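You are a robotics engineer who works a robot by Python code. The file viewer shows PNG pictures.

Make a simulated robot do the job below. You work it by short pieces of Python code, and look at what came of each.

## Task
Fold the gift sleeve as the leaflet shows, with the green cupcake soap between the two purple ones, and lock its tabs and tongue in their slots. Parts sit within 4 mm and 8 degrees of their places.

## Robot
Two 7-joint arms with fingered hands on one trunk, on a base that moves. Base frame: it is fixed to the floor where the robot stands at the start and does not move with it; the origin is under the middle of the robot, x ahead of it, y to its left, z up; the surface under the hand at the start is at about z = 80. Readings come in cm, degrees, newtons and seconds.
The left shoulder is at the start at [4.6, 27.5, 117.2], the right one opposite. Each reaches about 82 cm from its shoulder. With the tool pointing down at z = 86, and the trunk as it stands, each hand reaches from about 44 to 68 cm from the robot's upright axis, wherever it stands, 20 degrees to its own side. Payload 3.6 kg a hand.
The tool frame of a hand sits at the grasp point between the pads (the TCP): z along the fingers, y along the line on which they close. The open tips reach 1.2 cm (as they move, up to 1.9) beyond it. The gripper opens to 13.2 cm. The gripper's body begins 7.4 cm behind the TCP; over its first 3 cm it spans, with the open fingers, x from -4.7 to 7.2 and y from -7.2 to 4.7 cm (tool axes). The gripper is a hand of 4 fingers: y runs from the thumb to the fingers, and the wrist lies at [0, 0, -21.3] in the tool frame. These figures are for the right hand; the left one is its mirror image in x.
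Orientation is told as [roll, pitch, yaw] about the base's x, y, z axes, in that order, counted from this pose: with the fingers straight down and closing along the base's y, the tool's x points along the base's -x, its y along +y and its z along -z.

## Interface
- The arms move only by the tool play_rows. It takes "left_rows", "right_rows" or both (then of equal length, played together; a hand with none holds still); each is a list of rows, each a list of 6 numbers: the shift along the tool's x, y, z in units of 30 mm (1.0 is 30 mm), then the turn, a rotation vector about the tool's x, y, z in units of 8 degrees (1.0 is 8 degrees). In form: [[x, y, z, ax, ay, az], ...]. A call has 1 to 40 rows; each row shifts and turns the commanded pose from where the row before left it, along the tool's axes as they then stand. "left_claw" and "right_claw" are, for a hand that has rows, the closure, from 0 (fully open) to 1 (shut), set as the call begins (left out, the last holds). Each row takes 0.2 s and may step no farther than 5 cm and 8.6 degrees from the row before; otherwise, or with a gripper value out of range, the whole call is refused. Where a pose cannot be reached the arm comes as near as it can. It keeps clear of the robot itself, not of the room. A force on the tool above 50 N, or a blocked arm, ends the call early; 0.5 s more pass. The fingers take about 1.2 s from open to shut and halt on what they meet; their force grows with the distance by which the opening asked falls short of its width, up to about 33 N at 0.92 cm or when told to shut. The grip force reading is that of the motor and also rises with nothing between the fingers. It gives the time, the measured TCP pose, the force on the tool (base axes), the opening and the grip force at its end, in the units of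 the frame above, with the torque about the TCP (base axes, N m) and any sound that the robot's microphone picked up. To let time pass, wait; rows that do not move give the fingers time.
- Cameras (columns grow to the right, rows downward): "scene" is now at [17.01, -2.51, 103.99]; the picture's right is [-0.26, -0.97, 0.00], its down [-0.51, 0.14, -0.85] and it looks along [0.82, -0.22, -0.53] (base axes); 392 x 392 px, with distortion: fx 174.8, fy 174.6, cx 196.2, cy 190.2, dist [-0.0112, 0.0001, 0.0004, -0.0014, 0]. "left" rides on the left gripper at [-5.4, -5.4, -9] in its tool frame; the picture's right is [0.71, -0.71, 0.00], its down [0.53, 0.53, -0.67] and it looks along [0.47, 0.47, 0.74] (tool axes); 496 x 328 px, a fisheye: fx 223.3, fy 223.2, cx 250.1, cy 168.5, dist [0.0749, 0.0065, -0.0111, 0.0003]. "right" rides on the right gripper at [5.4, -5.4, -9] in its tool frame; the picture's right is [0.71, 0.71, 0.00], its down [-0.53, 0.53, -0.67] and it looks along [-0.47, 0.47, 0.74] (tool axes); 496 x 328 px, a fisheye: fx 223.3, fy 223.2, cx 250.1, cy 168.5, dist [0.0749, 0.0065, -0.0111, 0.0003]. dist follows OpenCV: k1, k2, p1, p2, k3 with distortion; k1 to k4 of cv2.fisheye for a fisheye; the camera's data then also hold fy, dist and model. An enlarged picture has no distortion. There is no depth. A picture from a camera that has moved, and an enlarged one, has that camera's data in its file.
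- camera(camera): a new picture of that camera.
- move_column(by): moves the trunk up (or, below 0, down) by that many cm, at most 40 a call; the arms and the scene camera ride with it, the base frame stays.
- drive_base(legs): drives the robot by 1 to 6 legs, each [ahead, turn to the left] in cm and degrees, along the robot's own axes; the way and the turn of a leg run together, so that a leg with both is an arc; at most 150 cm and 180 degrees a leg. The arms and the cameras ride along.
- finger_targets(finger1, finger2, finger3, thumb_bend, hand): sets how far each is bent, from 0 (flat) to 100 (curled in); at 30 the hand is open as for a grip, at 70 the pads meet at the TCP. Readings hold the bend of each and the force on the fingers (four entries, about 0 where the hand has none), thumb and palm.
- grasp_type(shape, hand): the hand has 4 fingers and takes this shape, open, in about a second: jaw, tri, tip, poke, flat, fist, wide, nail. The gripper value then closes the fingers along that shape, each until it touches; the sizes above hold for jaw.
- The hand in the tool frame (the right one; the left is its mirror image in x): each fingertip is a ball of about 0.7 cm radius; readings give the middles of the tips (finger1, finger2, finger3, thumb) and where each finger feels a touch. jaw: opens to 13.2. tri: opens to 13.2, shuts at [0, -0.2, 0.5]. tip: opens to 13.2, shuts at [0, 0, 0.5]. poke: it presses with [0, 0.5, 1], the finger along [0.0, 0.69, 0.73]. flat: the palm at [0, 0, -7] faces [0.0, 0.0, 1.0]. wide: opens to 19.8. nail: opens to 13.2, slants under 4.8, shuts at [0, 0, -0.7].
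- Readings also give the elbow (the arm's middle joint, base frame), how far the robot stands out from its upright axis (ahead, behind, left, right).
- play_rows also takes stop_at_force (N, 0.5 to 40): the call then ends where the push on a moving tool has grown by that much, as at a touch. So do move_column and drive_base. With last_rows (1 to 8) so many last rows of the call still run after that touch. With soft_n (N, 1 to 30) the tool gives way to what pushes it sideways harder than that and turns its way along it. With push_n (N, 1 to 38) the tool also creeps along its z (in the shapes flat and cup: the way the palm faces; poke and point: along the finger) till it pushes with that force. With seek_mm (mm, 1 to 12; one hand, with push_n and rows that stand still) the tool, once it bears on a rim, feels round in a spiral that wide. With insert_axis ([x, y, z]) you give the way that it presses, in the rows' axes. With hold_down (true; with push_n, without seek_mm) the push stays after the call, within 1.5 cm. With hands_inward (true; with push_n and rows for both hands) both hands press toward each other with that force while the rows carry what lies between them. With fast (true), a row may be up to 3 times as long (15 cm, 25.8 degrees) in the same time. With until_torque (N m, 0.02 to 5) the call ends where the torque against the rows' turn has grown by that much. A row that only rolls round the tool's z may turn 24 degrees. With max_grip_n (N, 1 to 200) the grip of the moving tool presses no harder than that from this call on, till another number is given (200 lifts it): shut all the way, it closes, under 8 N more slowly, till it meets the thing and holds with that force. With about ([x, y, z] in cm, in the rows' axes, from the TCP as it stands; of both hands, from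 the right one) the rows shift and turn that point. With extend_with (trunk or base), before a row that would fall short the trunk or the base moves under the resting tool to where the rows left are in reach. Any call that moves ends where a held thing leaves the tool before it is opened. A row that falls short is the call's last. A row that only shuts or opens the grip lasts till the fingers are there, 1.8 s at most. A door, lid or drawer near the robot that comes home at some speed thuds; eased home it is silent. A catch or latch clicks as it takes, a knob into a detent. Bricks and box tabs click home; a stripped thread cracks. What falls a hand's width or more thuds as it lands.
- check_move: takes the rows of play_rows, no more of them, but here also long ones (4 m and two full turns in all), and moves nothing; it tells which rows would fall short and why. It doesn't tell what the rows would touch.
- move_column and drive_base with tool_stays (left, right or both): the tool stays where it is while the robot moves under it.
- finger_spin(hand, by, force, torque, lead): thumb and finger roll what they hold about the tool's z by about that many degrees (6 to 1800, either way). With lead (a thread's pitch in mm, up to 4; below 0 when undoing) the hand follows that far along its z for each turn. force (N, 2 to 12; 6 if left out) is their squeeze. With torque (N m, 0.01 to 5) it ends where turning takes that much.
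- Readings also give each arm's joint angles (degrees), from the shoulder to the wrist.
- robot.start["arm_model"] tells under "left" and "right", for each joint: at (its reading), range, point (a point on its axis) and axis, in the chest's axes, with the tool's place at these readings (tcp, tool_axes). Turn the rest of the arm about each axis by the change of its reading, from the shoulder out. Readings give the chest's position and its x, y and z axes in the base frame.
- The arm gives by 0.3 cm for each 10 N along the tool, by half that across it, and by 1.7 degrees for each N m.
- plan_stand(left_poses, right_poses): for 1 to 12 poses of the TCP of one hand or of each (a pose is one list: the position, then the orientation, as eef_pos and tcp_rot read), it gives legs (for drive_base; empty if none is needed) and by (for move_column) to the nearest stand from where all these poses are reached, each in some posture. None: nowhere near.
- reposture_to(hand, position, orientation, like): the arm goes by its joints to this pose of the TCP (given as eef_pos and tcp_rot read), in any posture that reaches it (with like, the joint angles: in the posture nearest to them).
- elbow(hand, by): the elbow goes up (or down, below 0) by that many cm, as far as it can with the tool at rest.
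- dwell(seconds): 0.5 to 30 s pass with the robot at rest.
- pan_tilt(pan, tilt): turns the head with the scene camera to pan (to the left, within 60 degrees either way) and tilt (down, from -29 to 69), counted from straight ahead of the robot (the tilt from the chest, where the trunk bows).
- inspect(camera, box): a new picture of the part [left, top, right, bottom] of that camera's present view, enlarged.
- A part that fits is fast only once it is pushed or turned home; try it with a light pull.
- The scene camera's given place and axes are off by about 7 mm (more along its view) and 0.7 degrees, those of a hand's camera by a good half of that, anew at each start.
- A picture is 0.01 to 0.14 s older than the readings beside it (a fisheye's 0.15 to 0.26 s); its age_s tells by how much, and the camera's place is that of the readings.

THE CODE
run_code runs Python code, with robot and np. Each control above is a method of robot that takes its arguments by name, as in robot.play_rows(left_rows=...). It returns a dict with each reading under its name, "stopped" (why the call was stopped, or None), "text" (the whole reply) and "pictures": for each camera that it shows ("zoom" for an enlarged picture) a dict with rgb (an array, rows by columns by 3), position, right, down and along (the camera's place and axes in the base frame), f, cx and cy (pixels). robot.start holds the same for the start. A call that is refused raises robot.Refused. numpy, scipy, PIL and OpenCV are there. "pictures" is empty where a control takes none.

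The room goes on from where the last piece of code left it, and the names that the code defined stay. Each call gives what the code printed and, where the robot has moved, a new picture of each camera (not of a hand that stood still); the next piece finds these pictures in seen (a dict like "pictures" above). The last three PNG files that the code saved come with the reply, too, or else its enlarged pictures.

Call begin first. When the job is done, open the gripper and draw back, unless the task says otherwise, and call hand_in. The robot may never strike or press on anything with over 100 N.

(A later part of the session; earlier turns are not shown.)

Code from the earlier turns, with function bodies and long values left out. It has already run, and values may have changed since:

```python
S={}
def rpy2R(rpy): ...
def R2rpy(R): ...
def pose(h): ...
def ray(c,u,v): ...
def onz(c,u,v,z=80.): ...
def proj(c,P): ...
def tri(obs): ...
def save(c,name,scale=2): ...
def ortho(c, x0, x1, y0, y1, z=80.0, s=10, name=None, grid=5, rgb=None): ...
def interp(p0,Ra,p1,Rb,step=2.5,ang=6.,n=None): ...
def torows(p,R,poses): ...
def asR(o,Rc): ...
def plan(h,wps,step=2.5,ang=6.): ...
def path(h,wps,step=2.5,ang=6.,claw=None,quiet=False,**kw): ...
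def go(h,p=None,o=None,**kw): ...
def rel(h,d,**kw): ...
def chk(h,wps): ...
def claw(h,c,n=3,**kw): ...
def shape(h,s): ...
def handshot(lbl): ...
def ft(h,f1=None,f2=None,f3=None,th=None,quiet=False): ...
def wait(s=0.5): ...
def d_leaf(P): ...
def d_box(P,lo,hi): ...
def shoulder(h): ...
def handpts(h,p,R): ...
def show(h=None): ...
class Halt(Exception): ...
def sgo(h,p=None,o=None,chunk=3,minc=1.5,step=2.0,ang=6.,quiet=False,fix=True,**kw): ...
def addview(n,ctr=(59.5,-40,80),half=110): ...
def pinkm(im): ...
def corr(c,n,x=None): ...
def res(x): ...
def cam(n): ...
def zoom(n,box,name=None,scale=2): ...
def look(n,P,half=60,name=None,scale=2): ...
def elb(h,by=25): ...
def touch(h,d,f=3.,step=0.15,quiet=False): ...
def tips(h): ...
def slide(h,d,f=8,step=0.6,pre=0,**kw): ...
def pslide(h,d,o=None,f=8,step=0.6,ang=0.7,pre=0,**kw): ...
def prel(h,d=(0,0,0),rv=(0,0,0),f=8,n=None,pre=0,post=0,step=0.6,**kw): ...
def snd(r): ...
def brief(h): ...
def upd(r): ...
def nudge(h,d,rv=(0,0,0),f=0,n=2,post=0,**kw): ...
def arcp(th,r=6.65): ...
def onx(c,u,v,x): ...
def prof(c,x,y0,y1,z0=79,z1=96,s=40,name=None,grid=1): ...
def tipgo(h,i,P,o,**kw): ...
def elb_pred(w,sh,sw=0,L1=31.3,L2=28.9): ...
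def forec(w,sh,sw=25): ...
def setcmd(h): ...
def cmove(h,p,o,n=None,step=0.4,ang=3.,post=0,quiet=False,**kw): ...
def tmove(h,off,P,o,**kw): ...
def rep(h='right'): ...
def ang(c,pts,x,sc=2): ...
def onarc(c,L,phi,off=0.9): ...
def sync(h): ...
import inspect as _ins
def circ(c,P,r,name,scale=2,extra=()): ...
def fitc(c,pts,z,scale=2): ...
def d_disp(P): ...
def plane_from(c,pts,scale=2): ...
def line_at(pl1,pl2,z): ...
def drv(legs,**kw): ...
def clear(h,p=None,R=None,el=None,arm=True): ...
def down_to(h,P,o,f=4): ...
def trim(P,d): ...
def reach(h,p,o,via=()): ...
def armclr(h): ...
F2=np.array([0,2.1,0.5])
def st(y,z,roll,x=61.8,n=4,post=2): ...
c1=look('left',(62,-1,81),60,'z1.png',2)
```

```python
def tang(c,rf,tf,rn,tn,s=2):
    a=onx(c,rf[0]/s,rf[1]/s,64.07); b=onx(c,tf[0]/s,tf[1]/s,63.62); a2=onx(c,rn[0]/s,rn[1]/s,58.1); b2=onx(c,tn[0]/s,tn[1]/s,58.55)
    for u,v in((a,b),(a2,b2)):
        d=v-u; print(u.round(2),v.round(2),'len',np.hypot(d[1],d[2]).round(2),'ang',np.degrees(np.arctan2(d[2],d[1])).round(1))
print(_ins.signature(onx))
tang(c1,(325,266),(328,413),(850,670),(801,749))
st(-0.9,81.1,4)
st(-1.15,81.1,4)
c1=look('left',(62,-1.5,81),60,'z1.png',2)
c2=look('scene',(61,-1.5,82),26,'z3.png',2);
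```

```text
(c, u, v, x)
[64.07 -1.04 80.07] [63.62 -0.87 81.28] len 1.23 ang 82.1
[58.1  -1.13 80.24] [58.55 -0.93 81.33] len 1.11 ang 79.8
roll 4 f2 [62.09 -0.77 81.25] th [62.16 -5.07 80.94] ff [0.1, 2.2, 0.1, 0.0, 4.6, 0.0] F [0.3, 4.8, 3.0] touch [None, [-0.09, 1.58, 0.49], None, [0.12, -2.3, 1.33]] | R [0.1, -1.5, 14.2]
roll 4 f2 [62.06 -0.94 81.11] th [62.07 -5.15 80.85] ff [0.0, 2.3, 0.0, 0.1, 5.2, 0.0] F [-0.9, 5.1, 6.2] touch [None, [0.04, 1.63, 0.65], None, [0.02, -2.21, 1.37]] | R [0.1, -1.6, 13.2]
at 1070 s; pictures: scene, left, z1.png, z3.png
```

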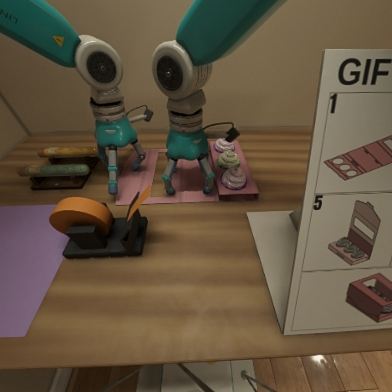

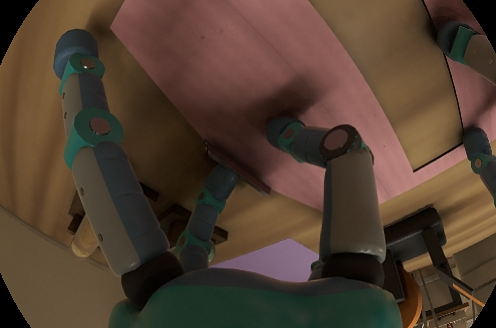

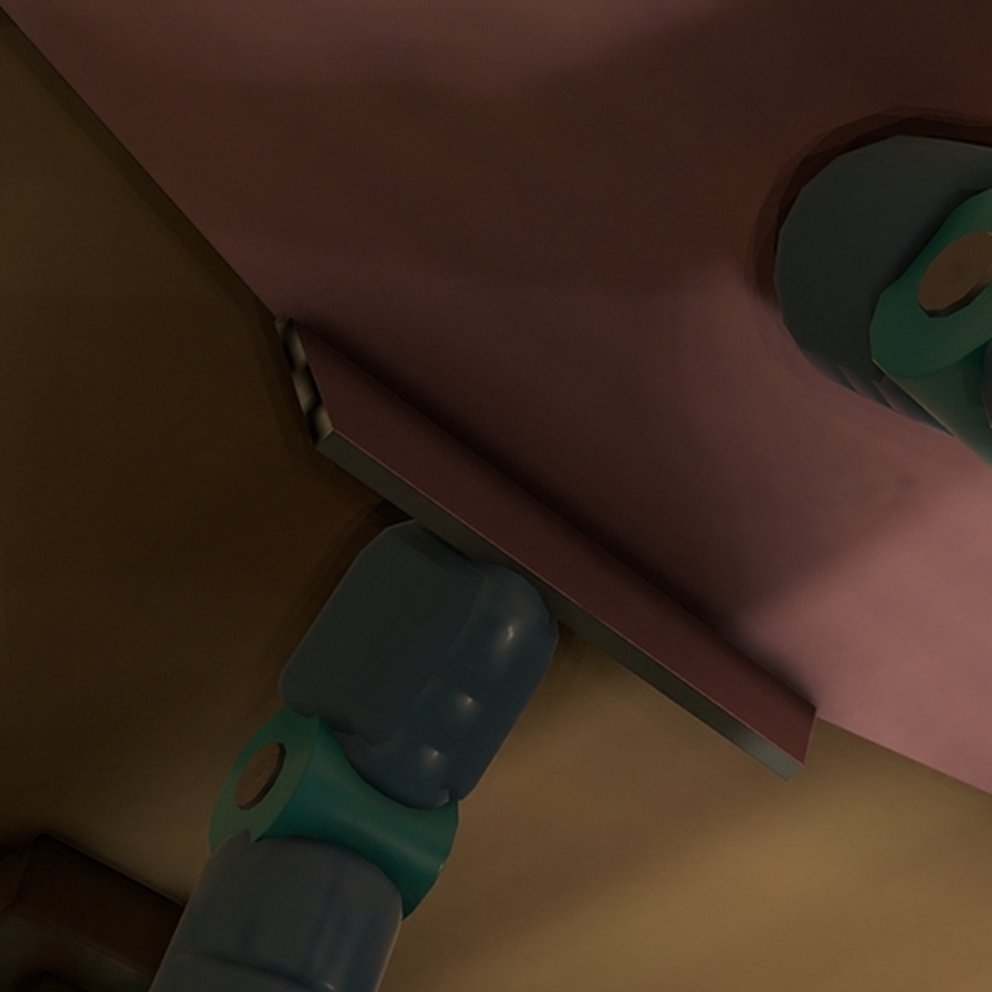

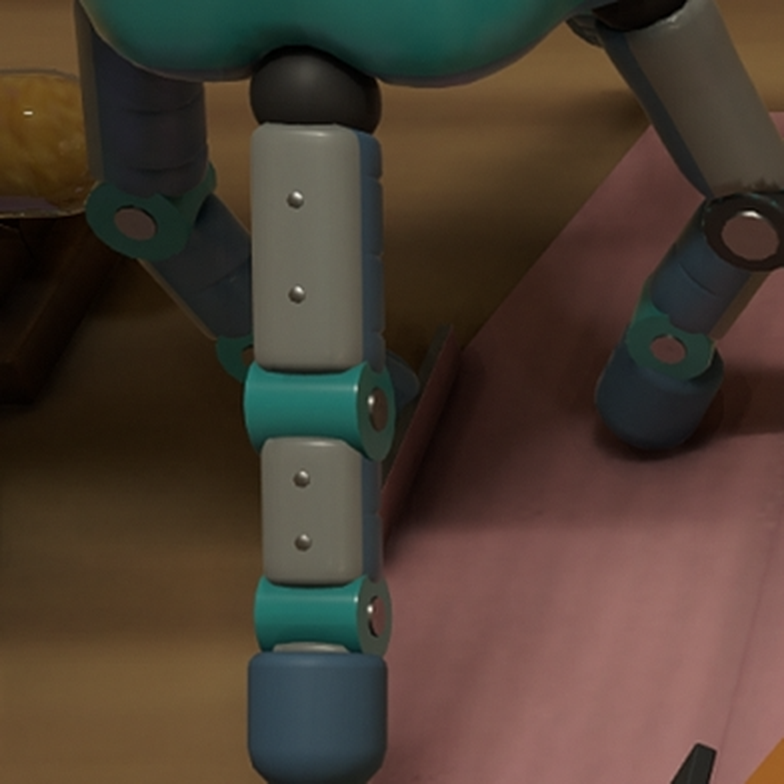

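```python
tang(c1,(294,319),(335,430),(817,708),(806,762))
st(-1.35,81.2,4.5)
st(-1.55,81.25,5)
c1=look('left',(62,-1.5,81),60,'z1.png',2)
c2=look('scene',(61,-1.5,82),26,'z3.png',2);
```

```text
[64.07 -1.26 80.39] [63.62 -1.54 81.52] len 1.17 ang 103.7
[58.1  -1.2  80.31] [58.55 -1.47 81.37] len 1.09 ang 104.0
roll 4.5 f2 [62.09 -1.04 81.33] th [62.16 -5.45 80.96] ff [0.1, 2.2, 0.1, 0.0, 4.5, 0.0] F [1.8, 2.4, 4.3] touch [None, [-0.04, 1.7, 0.66], None, [0.12, -2.4, 1.2]] | R [-0.3, -2.3, 14.5]
roll 5 f2 [62.09 -1.23 81.33] th [61.99 -5.42 80.94] ff [0.0, 2.3, 0.0, 0.0, 4.4, 0.0] F [-0.7, 3.0, 4.5] touch [None, [-0.02, 1.62, 0.65], None, [0.17, -2.2, 1.27]] | R [0.9, -2.4, 14.0]
at 1074 s; pictures: scene, left, z1.png, z3.png
```

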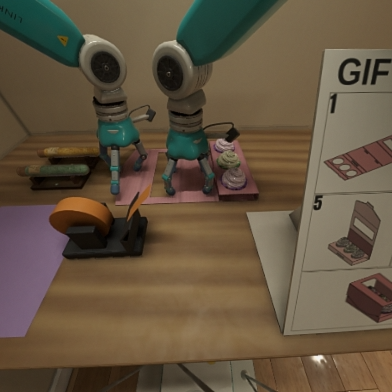

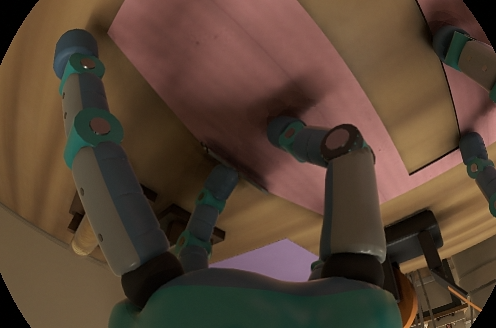

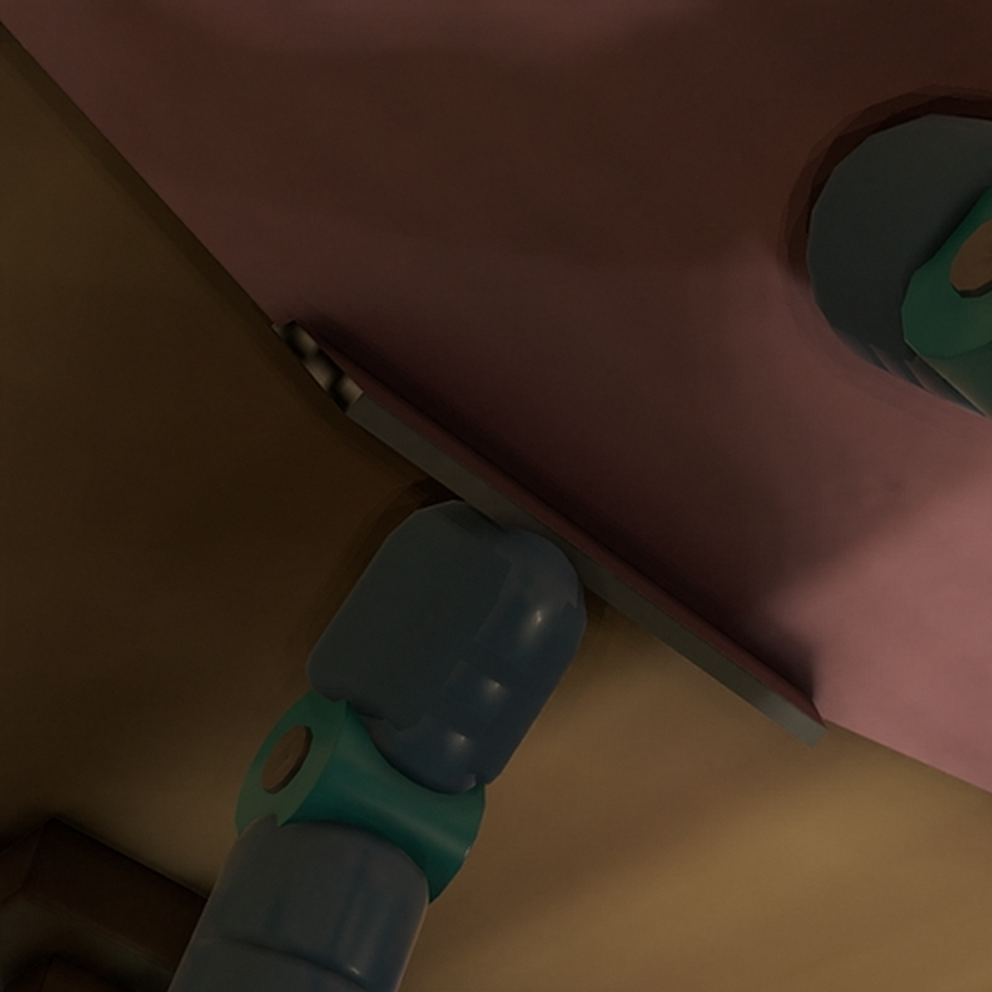

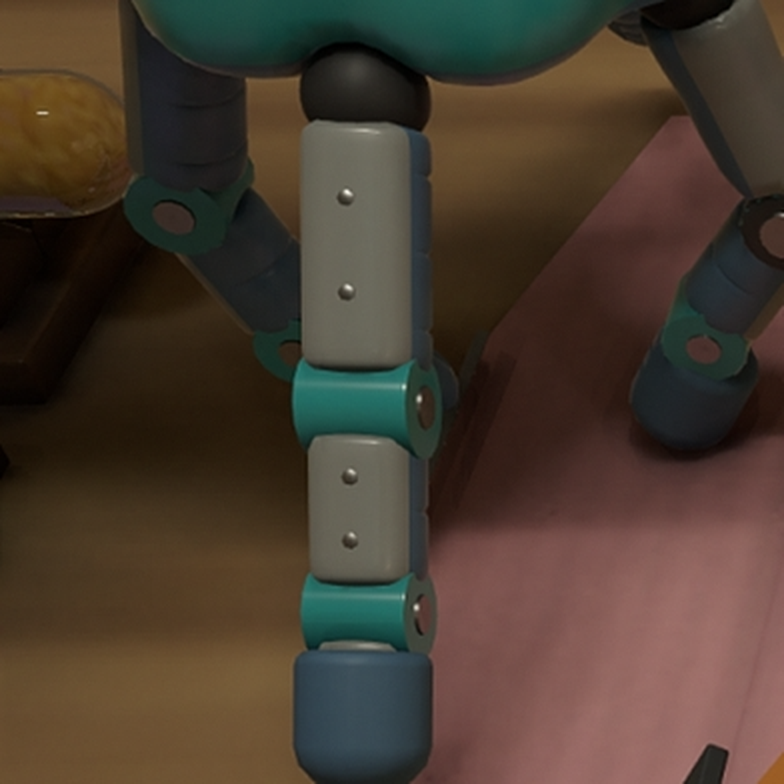

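```python
tang(c1,(295,320),(362,394),(813,702),(827,728))
st(-0.8,81.35,4)
st(0.0,81.5,3)
c1=look('left',(62,-1.2,81),60,'z1.png',2)
```

```text
[64.07 -1.11 80.27] [63.62 -1.71 81.26] len 1.15 ang 121.1
[58.1  -1.14 80.34] [58.55 -1.73 81.25] len 1.08 ang 122.7
roll 4 f2 [61.87 -0.85 81.38] th [61.93 -5.01 80.96] ff [0.0, 0.7, 0.0, 0.0, 0.6, 0.0] F [-0.1, 0.1, 0.4] touch [None, [0.03, 1.55, 0.58], None, [0.14, -2.26, 1.34]] | R [-0.5, -0.9, 14.4]
roll 3 f2 [62.04 -0.02 81.41] th [61.98 -4.2  81.12] ff [0.0, 0.1, 0.0, 0.0, 0.0, 0.1] F [-0.6, 0.5, 0.3] touch None | R [0.4, 0.3, 14.1]
at 1077 s; pictures: scene, left, z1.png
```

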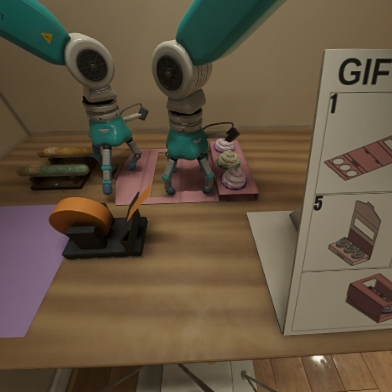

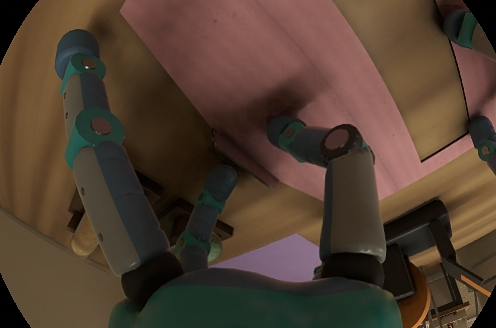

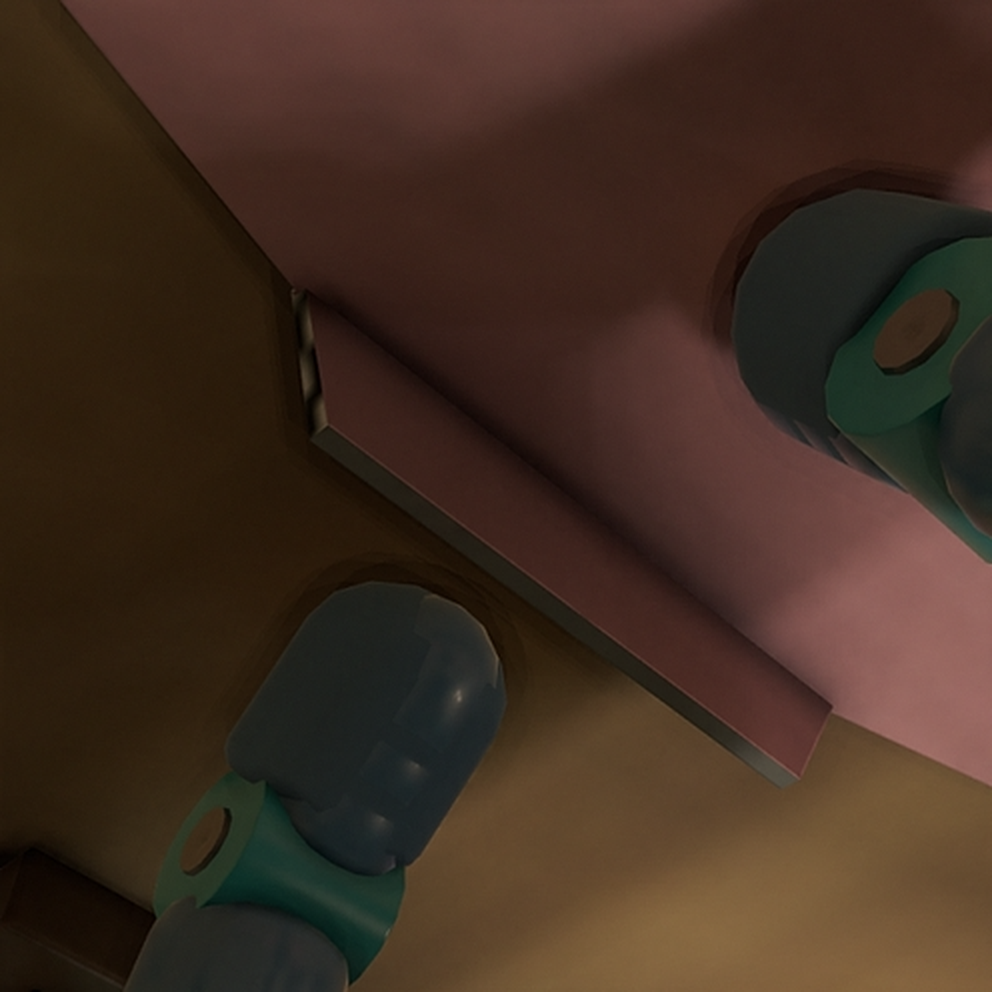

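```python
tang(c1,(307,290),(328,425),(832,707),(799,777))
setcmd('left'); tmove('left',F2,(62.6,0.95,81.3),(-5,0,0),n=5,post=1)
p,R=pose('right'); sgo('right',p+[0,0,2.0],None,step=1.0,minc=0.0)
claw('right',0.2)
sgo('right',(56.5,-14.1,83.2),(0,0,60),step=1.0,minc=0.0)
r=touch('right',(0,0,-2.0),f=3.0,step=0.12); brief('right'); print(tips('right'),armclr('right'))
prel('right',(0,0,0),f=13,n=1,pre=5,hold_down=True); brief('right'); brief('left')
c2=look('scene',(59,-8,83),55,'z3.png',2);
```

```text
[64.07 -1.06 80.09] [63.62 -1.08 81.37] len 1.28 ang 91.0
[58.1  -1.17 80.31] [58.55 -1.11 81.42] len 1.11 ang 87.3
l p [62.6, -1.18, 82.01] F [0.1, -0.1, 0.3] ff [0.0, 0.1, 0.0, 0.1, 0.1, 0.0] touch None | other F [1.1, -0.1, 14.3]
right pos [57.07, -18.88, 83.56] rot [0.0, -0.2, 44.7] F [-0.1, 0.9, 0.5] w 9.16 ff [0.1, 0.0, 0.0, 0.1, 0.0, 0.1] elb [43.49, -37.35, 122.85] clr (4.3, 'fore-leaf')
right pos [56.94, -18.8, 83.45] rot [0.0, -0.1, 44.8] F [0.0, 0.4, 0.3] w 10.38 ff [0.1, 0.0, 0.0, 0.0, 0.0, 0.0] elb [43.97, -37.7, 122.62] clr (4.3, 'fore-leaf')
right pos [56.4, -14.13, 83.18] rot [0.0, 0.0, 60.1] F [-1.6, 0.1, -0.4] w 10.38 ff [0.1, 0.0, 0.0, 0.1, 0.0, 0.1] elb [41.97, -34.32, 119.05] clr (2.7, 'fore-leaf')
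right pos [56.57, -14.06, 81.41] rot [0.0, 0.0, 60.1] F [0.4, -0.9, 1.4] w 10.38 ff [0.1, 0.0, 0.7, 0.0, 0.2, 0.0] elb [41.85, -34.6, 117.0] clr (0.9, 'fore-leaf')
STOPPED stopped in row 17 (right hand): the force on the tool changed by as much as was asked; the commanded pose now lies on the row's line, as far along as the tool got
r p [56.57, -14.06, 81.41] F [0.4, -0.9, 1.4] ff [0.1, 0.0, 0.7, 0.0, 0.2, 0.0] touch [None, None, [-6.33, -0.02, 1.26], None] | other F [0.0, 0.6, -0.8]
[[ 53.7  -19.13  80.96]
 [ 51.47 -11.13  80.93]
 [ 59.54  -8.87  80.95]
 [ 61.68 -17.02  80.95]] 0.9
right pos [56.62, -14.01, 81.43] rot [0.0, -0.2, 59.9] F [-0.6, 1.0, 13.7] w 10.58 ff [7.9, 0.4, 5.2, 0.0, 0.0, 0.0] elb [41.17, -34.45, 116.45] clr (0.4, 'fore-leaf')
r p [56.62, -14.01, 81.43] F [-0.6, 1.0, 13.7] ff [7.9, 0.4, 5.2, 0.0, 0.0, 0.0] touch [[6.29, -0.06, 1.22], None, [-6.23, -0.04, 1.18], None] | other F [0.3, 0.3, -0.1]
l p [62.43, -1.14, 82.06] F [0.3, 0.3, -0.1] ff [0.1, 0.1, 0.0, 0.1, 0.0, 0.0] touch None | other F [-0.6, 1.0, 13.7]
at 1090 s; pictures: scene, right, left, z3.png
```

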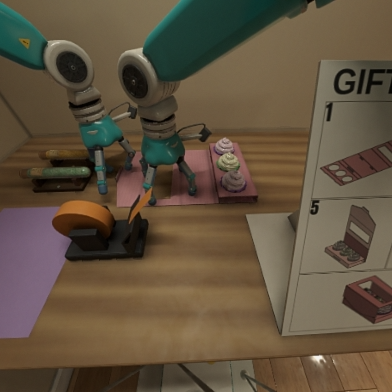

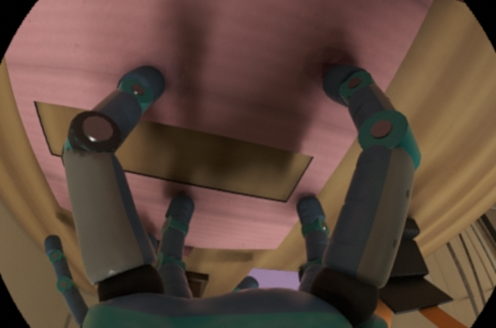

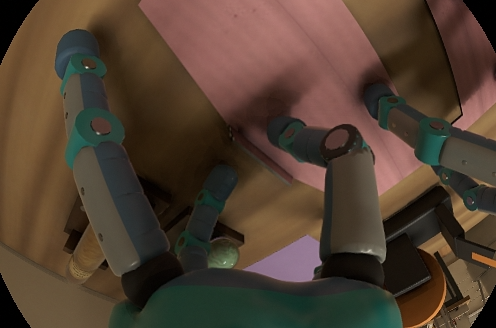

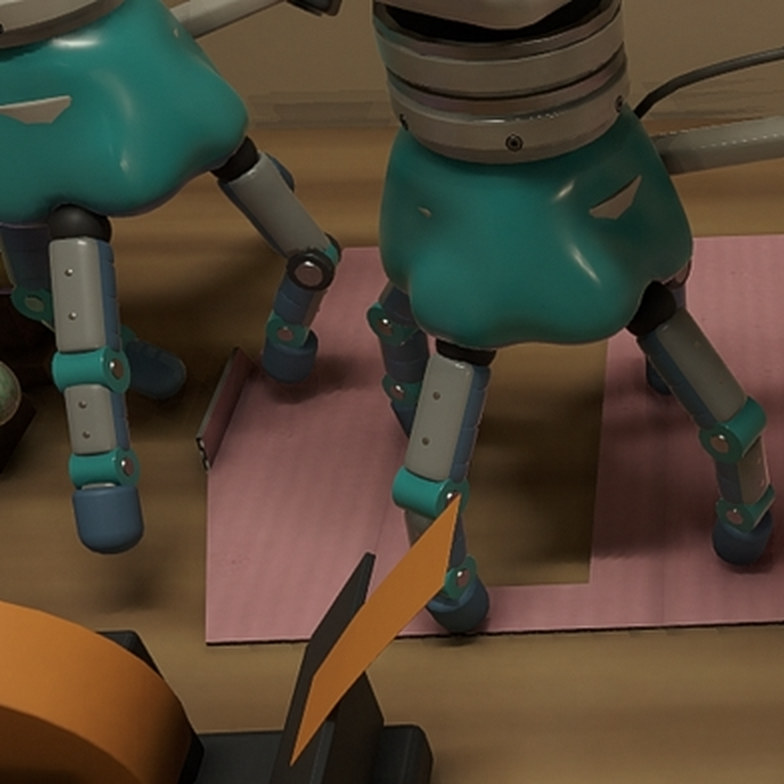

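```python
setcmd('left'); cmove('left',(62.3,-1.0,81.6),(-5,0,0),n=3,post=2)
r=claw('left',1.0,n=8,max_grip_n=3); brief('left'); print(tips('left'))
c1=look('left',(62,-1.2,81),60,'z1.png',2)
```

```text
l p [62.3, -0.92, 81.62] F [-0.4, -0.5, -0.3] ff [0.0, 0.0, 0.0, 0.0, 0.1, 0.1] touch None | other F [-1.4, 1.4, 12.7]
left pos [62.31, -0.96, 81.59] rot [-5.1, 0.2, -0.2] F [-0.2, -1.7, -0.1] w 0.0 ff [0.0, 2.6, 0.1, 0.1, 4.6, 0.1] elb [46.05, 16.76, 120.83] clr (1.8, 'hand-rack')
l p [62.31, -0.96, 81.59] F [-0.2, -1.7, -0.1] ff [0.0, 2.6, 0.1, 0.1, 4.6, 0.1] touch [None, [-0.03, 0.23, 0.5], None, [0.02, -0.09, 0.75]] | other F [-0.6, 0.5, 12.5]
[[70.97 -0.99 81.85]
 [62.36 -0.28 81.03]
 [53.61 -0.86 81.85]
 [62.33 -1.53 81.04]]
at 1094 s; pictures: scene, left, z1.png
```

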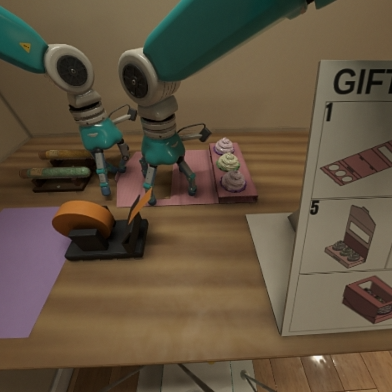

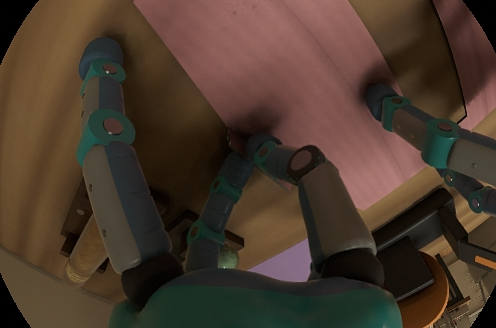

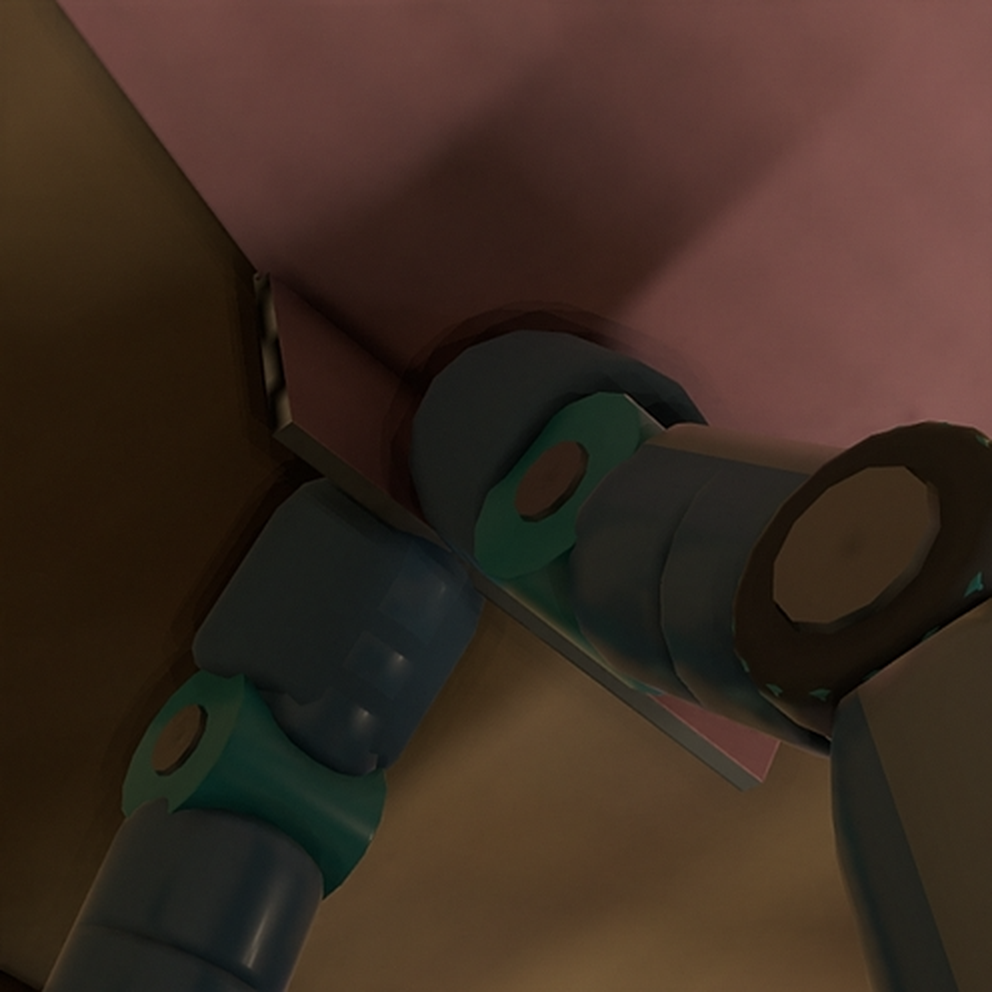

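```python
PO=np.array([0,0.05,0.55]); C6=np.array([-7.42,80.15])
def pp(phi):
    a=np.radians(phi); b=np.radians(90+0.45*phi)
    q=C6+6.42*np.array([np.cos(a),np.sin(a)])+0.87*np.array([np.cos(b),np.sin(b)]); return np.array([62.33,q[0],q[1]])
setcmd('left')
for phi in (8,16,24,32,40,48):
    r=tmove('left',PO,pp(phi),(-5+phi*5/48,0,0),n=3,quiet=True)
    print(phi,pp(phi).round(2),S['left_finger forces'],S['left_contact_force'],S.get('left_touch'),S['right_finger forces'])
    if r['stopped']: break
c1=look('left',pp(48),60,'z1.png',2)
c2=look('scene',(57,-5,83),40,'z3.png',2);
```

```text
8 [62.33 -1.12 81.91] [0.1, 2.5, 0.0, 0.0, 3.3, 0.1] [-0.5, -1.0, -1.2] [None, [0.03, 0.21, 0.46], None, [0.1, 0.0, 0.61]] [5.2, 4.8, 2.3, 0.1, 0.0, 0.0]
16 [62.33 -1.36 82.78] [0.1, 2.5, 0.0, 0.0, 3.2, 0.1] [-0.7, -0.6, -1.8] [None, [0.03, 0.26, 0.55], None, [0.03, 0.03, 0.65]] [7.0, 3.8, 2.1, 0.0, 0.0, 0.0]
24 [62.33 -1.72 83.62] [0.1, 2.3, 0.0, 0.0, 3.0, 0.0] [-1.4, -0.1, -3.6] [None, [-0.08, 0.18, 0.53], None, [-0.02, -0.02, 0.6]] [5.1, 4.8, 3.4, 0.0, 0.1, 0.1]
32 [62.33 -2.19 84.39] [0.0, 2.3, 0.0, 0.0, 3.0, 0.0] [-0.6, -0.9, -1.7] [None, [-0.02, 0.21, 0.66], None, [0.01, -0.03, 0.53]] [5.6, 3.0, 4.6, 0.1, 0.0, 0.1]
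40 [62.33 -2.77 85.1 ] [0.1, 2.4, 0.0, 0.0, 2.8, 0.0] [-1.0, -0.5, -3.4] [None, [0.02, 0.22, 0.6], None, [-0.03, -0.02, 0.58]] [7.0, 1.2, 4.9, 0.0, 0.0, 0.0]
48 [62.33 -3.44 85.73] [0.1, 2.7, 0.1, 0.0, 2.8, 0.0] [-1.1, 0.0, -3.0] [None, [0.02, 0.28, 0.63], None, [0.04, 0.11, 0.5]] [2.8, 8.0, 0.1, 0.0, 0.5, 0.1]
at 1101 s; pictures: scene, left, z1.png, z3.png
```

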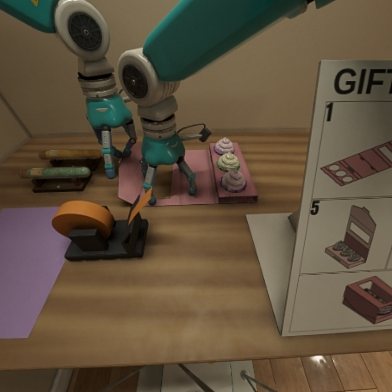

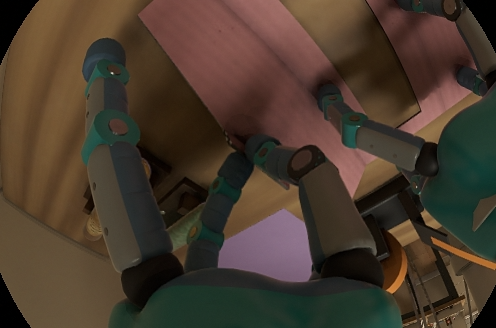

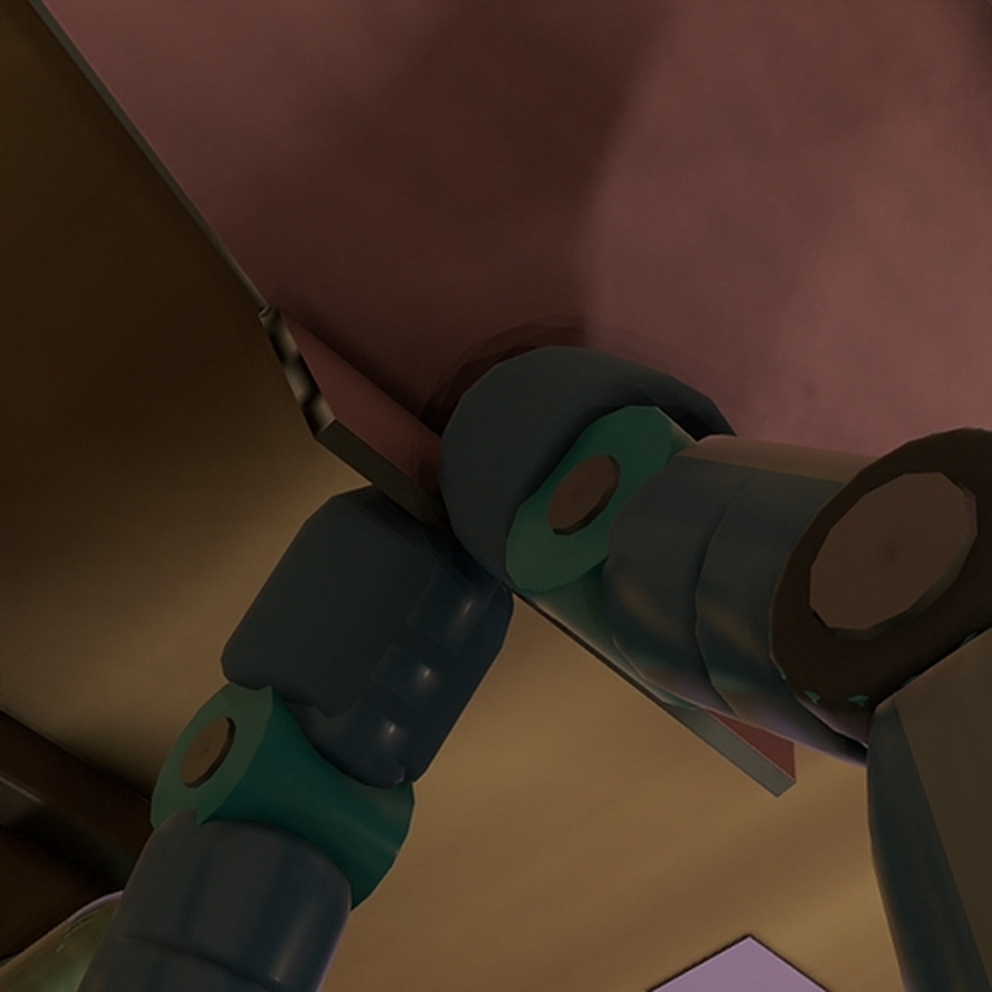

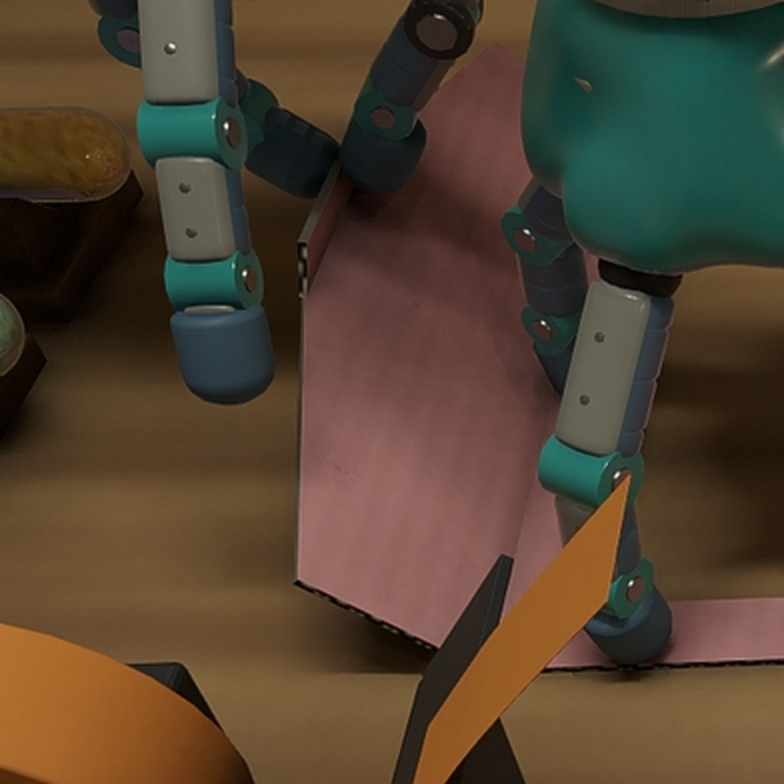

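```python
for phi in (38,28,21):
    r=tmove('left',PO,pp(phi),(-5+phi*5/48,0,0),n=3,quiet=True)
claw('left',0.78,max_grip_n=200); print(tips('left'))
c1=look('left',pp(18),60,'z1.png',2)
c2=look('scene',(57,-5,83),40,'z3.png',2);
```

```text
left pos [62.52, -1.45, 83.8] rot [-2.6, -0.2, -0.1] F [-0.6, 0.1, 0.2] w 2.74 ff [0.0, 0.1, 0.1, 0.0, 0.1, 0.0] elb [46.29, 16.23, 122.86] clr (2.0, 'hand-rack')
[[72.   -1.43 84.63]
 [62.48  0.6  83.13]
 [52.9  -1.4  84.73]
 [62.52 -3.6  83.3 ]]
at 1106 s; pictures: scene, left, z1.png, z3.png
```

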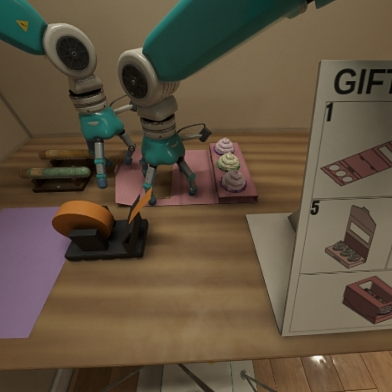

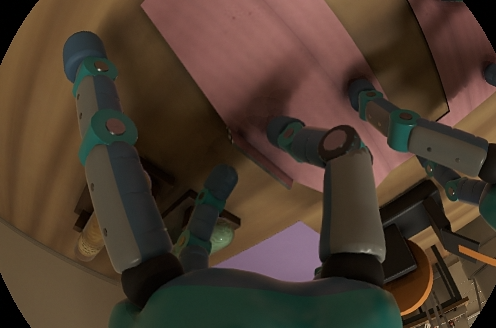

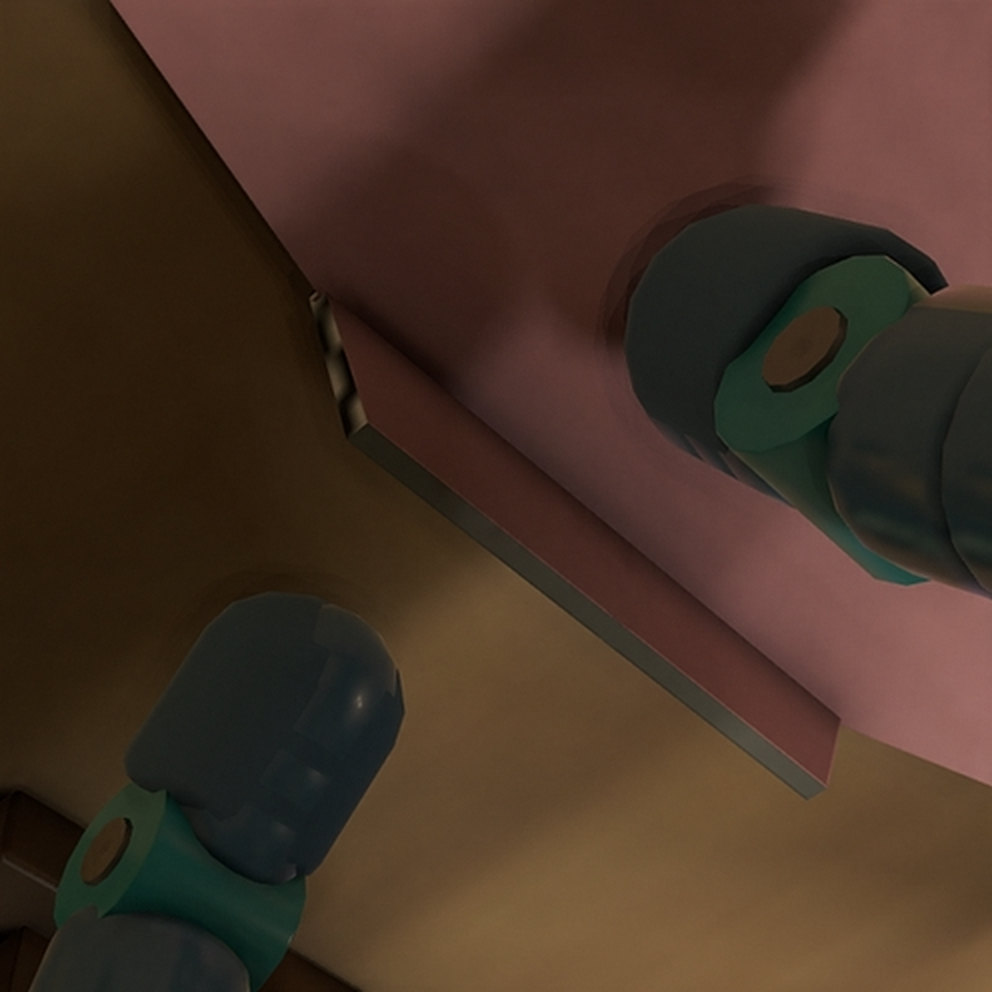

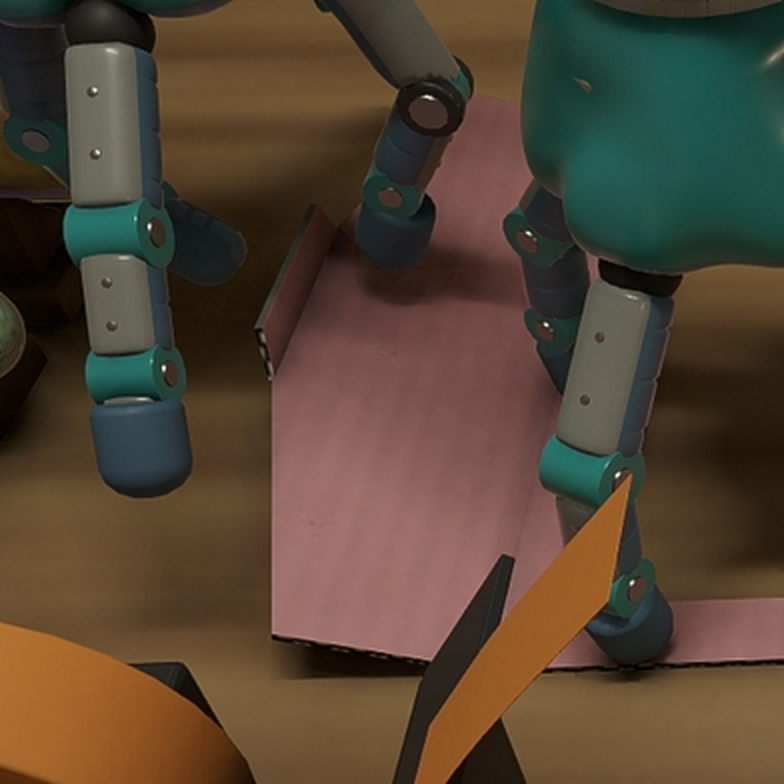

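```python
tang(c1,(322,293),(369,422),(841,720),(828,787))
def fp(phi,s=5.2,x=63.5,c=None,off=0.8):
    c=C6 if c is None else c
    a=np.radians(phi); q=c+s*np.array([np.cos(a),np.sin(a)])+off*np.array([np.sin(a),-np.cos(a)]); return np.array([x,q[0],q[1]])
setcmd('left')
tmove('left',F2,(63.0,0.3,82.3),(-22,0,0),n=8,quiet=True)
tmove('left',F2,(63.0,-0.2,81.0),(-22,0,0),n=4,quiet=True,stop_at_force=4)
tmove('left',F2,(63.5,-2.2,80.95),(-22,0,0),n=5,post=1); print(tips('left'))
for phi in (25,36,47,58,68):
    r=tmove('left',F2,fp(phi),(-22,0,0),n=3,quiet=True)
    print(phi,fp(phi).round(2),tips('left')[1].round(2),S['left_finger forces'],S['left_contact_force'],S.get('left_touch'),S['right_finger forces'])
    if r['stopped']: break
c1=cam('left'); save(c1,'z1.png',2)
c2=look('scene',(57,-6,84),45,'z3.png',2);
```

```text
[64.07 -1.29 81.68] [63.62 -1.41 83.16] len 1.48 ang 94.5
[58.1  -1.48 82.14] [58.55 -1.45 83.29] len 1.15 ang 88.5
l p [63.38, -4.02, 82.18] F [0.6, 0.2, 0.5] ff [0.0, 0.1, 0.0, 0.0, 0.0, 0.0] touch None | other F [0.1, -0.5, 12.4]
[[72.86 -3.7  82.92]
 [63.33 -2.31 80.86]
 [53.76 -3.68 83.07]
 [63.38 -6.21 82.43]]
25 [63.5  -2.37 81.62] [63.37 -2.42 81.49] [0.0, 0.4, 0.0, 0.1, 0.2, 0.1] [-1.1, 0.3, -0.2] [None, [0.05, 1.94, -0.03], None, None] [5.1, 4.2, 2.9, 0.0, 0.0, 0.1]
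36 [63.5  -2.74 82.56] [63.48 -2.84 82.59] [0.0, 1.1, 0.1, 0.0, 0.1, 0.0] [0.4, -0.3, -1.0] [None, [-0.03, 1.81, 0.23], None, None] [5.1, 4.4, 3.4, 0.0, 0.0, 0.0]
47 [63.5  -3.29 83.41] [63.46 -3.34 83.38] [0.1, 1.7, 0.0, 0.1, 0.0, 0.1] [0.0, 0.2, -1.5] [None, [-0.04, 1.78, 0.24], None, None] [6.7, 1.9, 4.5, 0.0, 0.0, 0.0]
58 [63.5  -3.99 84.14] [63.49 -3.98 83.97] [0.1, 1.9, 0.0, 0.1, 0.0, 0.0] [-0.9, 0.8, -2.5] [None, [-0.03, 1.63, 0.4], None, None] [6.3, 3.2, 2.6, 0.1, 0.1, 0.0]
68 [63.5  -4.73 84.67] [63.36 -5.02 84.47] [0.1, 2.1, 0.1, 0.1, 0.0, 0.0] [-0.7, 1.6, -1.5] [None, [-0.02, 1.63, 0.46], None, None] [5.7, 3.7, 3.3, 0.0, 0.0, 0.0]
at 1116 s; pictures: scene, left, z1.png, z3.png
```

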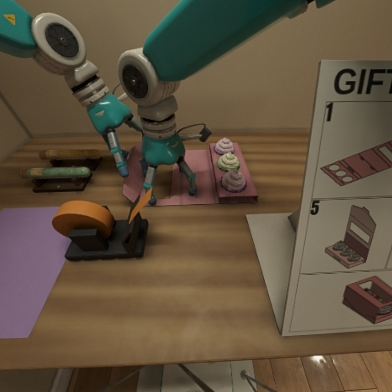

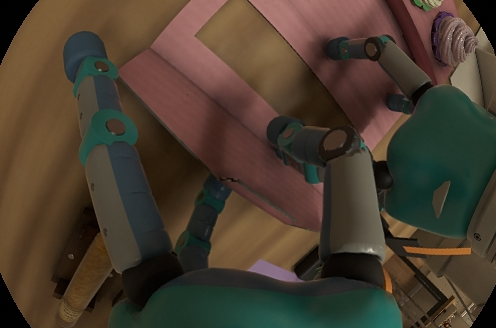

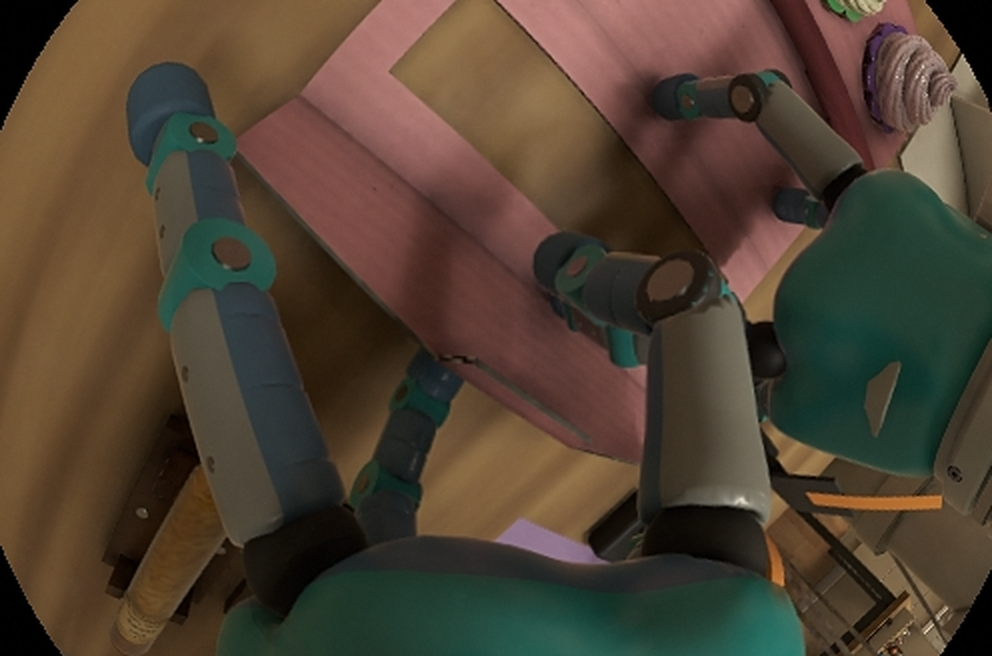

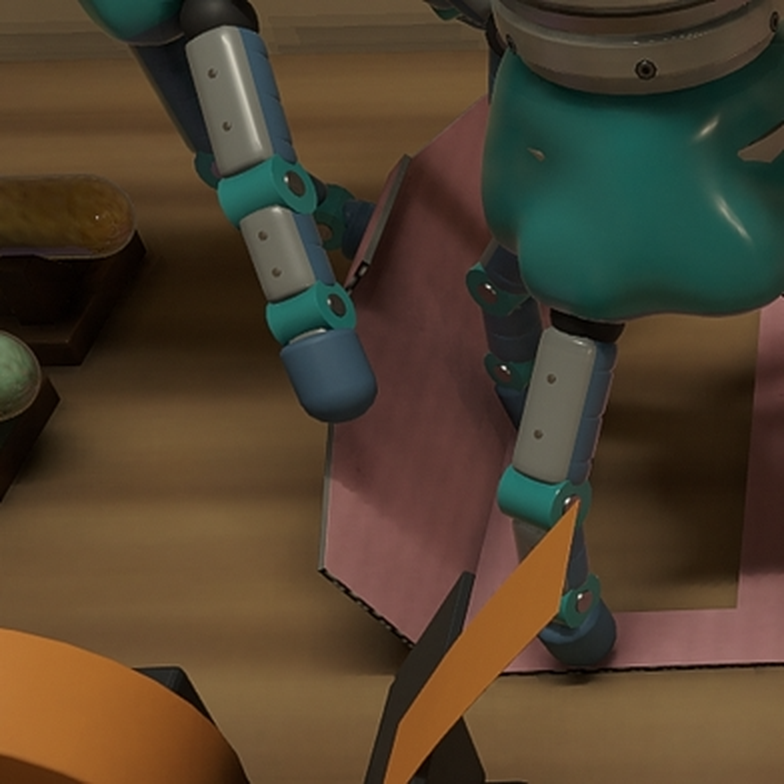

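```python
for phi in (55,42,33):
    r=tmove('left',F2,fp(phi),(-22,0,0),n=3,quiet=True)
p,R=pose('right'); sgo('right',p+[0,0,2.0],None,step=1.0,minc=0.0)
claw('right',0.32)
sgo('right',(55.8,-19.0,83.2),(-1.5,0,45),step=1.0,minc=0.0)
r=touch('right',(0,0,-2.0),f=3.0,step=0.12); brief('right'); print(tips('right'),armclr('right'))
prel('right',(0,0,0),f=15,n=1,pre=5,hold_down=True); brief('right'); brief('left')
setcmd('left')
for phi in (45,57,68,79,90,100):
    r=tmove('left',F2,fp(phi,s=5.25,x=63.2),(-22,0,0),n=3,quiet=True)
    print(phi,fp(phi).round(2),tips('left')[1].round(2),S['left_finger forces'],S['left_contact_force'],S.get('left_touch'),S['right_finger forces'])
    if r['stopped']: break
c1=cam('left'); save(c1,'z1.png',2)
c2=look('scene',(55,-10,84),45,'z3.png',2);
prof(c2,50.6,-20,0,79,92,40,'z2.png');
```

```text
right pos [56.62, -14.0, 83.38] rot [-0.2, -0.1, 59.9] F [-0.4, -0.2, 0.3] w 10.51 ff [0.0, 0.1, 0.1, 0.0, 0.1, 0.0] elb [41.96, -35.12, 118.61] clr (2.4, 'fore-leaf')
right pos [56.62, -14.04, 83.36] rot [-0.2, -0.1, 59.9] F [0.1, 0.1, 0.2] w 8.84 ff [0.1, 0.1, 0.1, 0.1, 0.0, 0.0] elb [41.96, -35.12, 118.61] clr (2.4, 'fore-leaf')
right pos [55.75, -18.96, 83.24] rot [-1.6, 0.3, 44.6] F [-0.1, 0.2, 0.3] w 8.84 ff [0.0, 0.0, 0.0, 0.0, 0.1, 0.0] elb [43.96, -39.5, 121.0] clr (3.0, 'fore-leaf')
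right pos [55.8, -19.05, 81.64] rot [-1.5, 0.1, 44.8] F [0.0, -0.2, 1.9] w 8.83 ff [0.0, 1.4, 0.0, 0.0, 0.0, 0.0] elb [43.67, -39.16, 119.5] clr (1.8, 'fore-leaf')
STOPPED stopped in row 17 (right hand): the force on the tool changed by as much as was asked; the commanded pose now lies on the row's line, as far along as the tool got
r p [55.8, -19.05, 81.64] F [0.0, -0.2, 1.9] ff [0.0, 1.4, 0.0, 0.0, 0.0, 0.0] touch [None, [-0.17, 5.35, 1.27], None, None] | other F [1.0, 1.4, 0.1]
[[ 52.16 -22.7   81.16]
 [ 52.24 -15.44  81.03]
 [ 59.4  -15.48  81.08]
 [ 59.43 -22.75  81.29]] 1.8
right pos [55.97, -19.03, 81.54] rot [-0.5, 0.0, 44.9] F [0.1, -1.7, 14.7] w 8.92 ff [0.0, 14.1, 1.0, 0.0, 0.0, 0.0] elb [43.77, -39.61, 119.04] clr (1.8, 'fore-leaf')
r p [55.97, -19.03, 81.54] F [0.1, -1.7, 14.7] ff [0.0, 14.1, 1.0, 0.0, 0.0, 0.0] touch [None, [0.06, 5.26, 1.16], [-5.4, 0.24, 1.34], None] | other F [0.1, 0.0, 0.4]
l p [63.45, -4.53, 83.57] F [0.1, 0.0, 0.4] ff [0.0, 0.0, 0.0, 0.0, 0.0, 0.0] touch None | other F [0.1, -1.7, 14.7]
45 [63.5  -3.18 83.26] [63.21 -3.15 83.18] [0.0, 0.5, 0.1, 0.0, 0.1, 0.0] [-0.2, 0.5, -1.2] [None, [0.07, 1.61, 0.31], None, None] [0.0, 16.0, 0.0, 0.0, 0.1, 0.0]
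57 [63.5  -3.92 84.08] [63.25 -3.86 83.94] [0.1, 1.0, 0.0, 0.0, 0.0, 0.0] [-0.6, 0.6, -2.0] [None, [-0.01, 1.69, 0.34], None, None] [0.1, 15.8, 0.0, 0.0, 0.0, 0.0]
68 [63.5  -4.73 84.67] [63.25 -4.54 84.5 ] [0.1, 1.7, 0.0, 0.0, 0.0, 0.1] [0.0, 0.7, -1.9] [None, [0.02, 1.65, 0.53], None, None] [0.1, 15.4, 0.0, 0.1, 0.0, 0.0]
79 [63.5  -5.64 85.1 ] [63.13 -5.73 84.98] [0.0, 1.8, 0.0, 0.0, 0.1, 0.0] [0.3, 1.0, -1.8] [None, [0.03, 1.78, 0.63], None, None] [0.3, 15.5, 0.0, 0.1, 0.0, 0.1]
90 [63.5  -6.62 85.35] [63.15 -6.62 85.3 ] [0.0, 1.7, 0.1, 0.1, 0.0, 0.0] [0.4, 1.1, -0.7] [None, [-0.07, 1.6, 0.65], None, None] [2.4, 11.1, 1.5, 0.0, 0.1, 0.0]
100 [63.5  -7.54 85.41] [63.14 -7.52 85.39] [0.1, 1.7, 0.0, 0.0, 0.0, 0.0] [0.3, 1.5, -1.1] [None, [0.07, 1.65, 0.67], None, None] [0.0, 15.5, 0.0, 0.1, 0.0, 0.0]
at 1139 s; pictures: scene, right, left, z1.png, z3.png, z2.png
```

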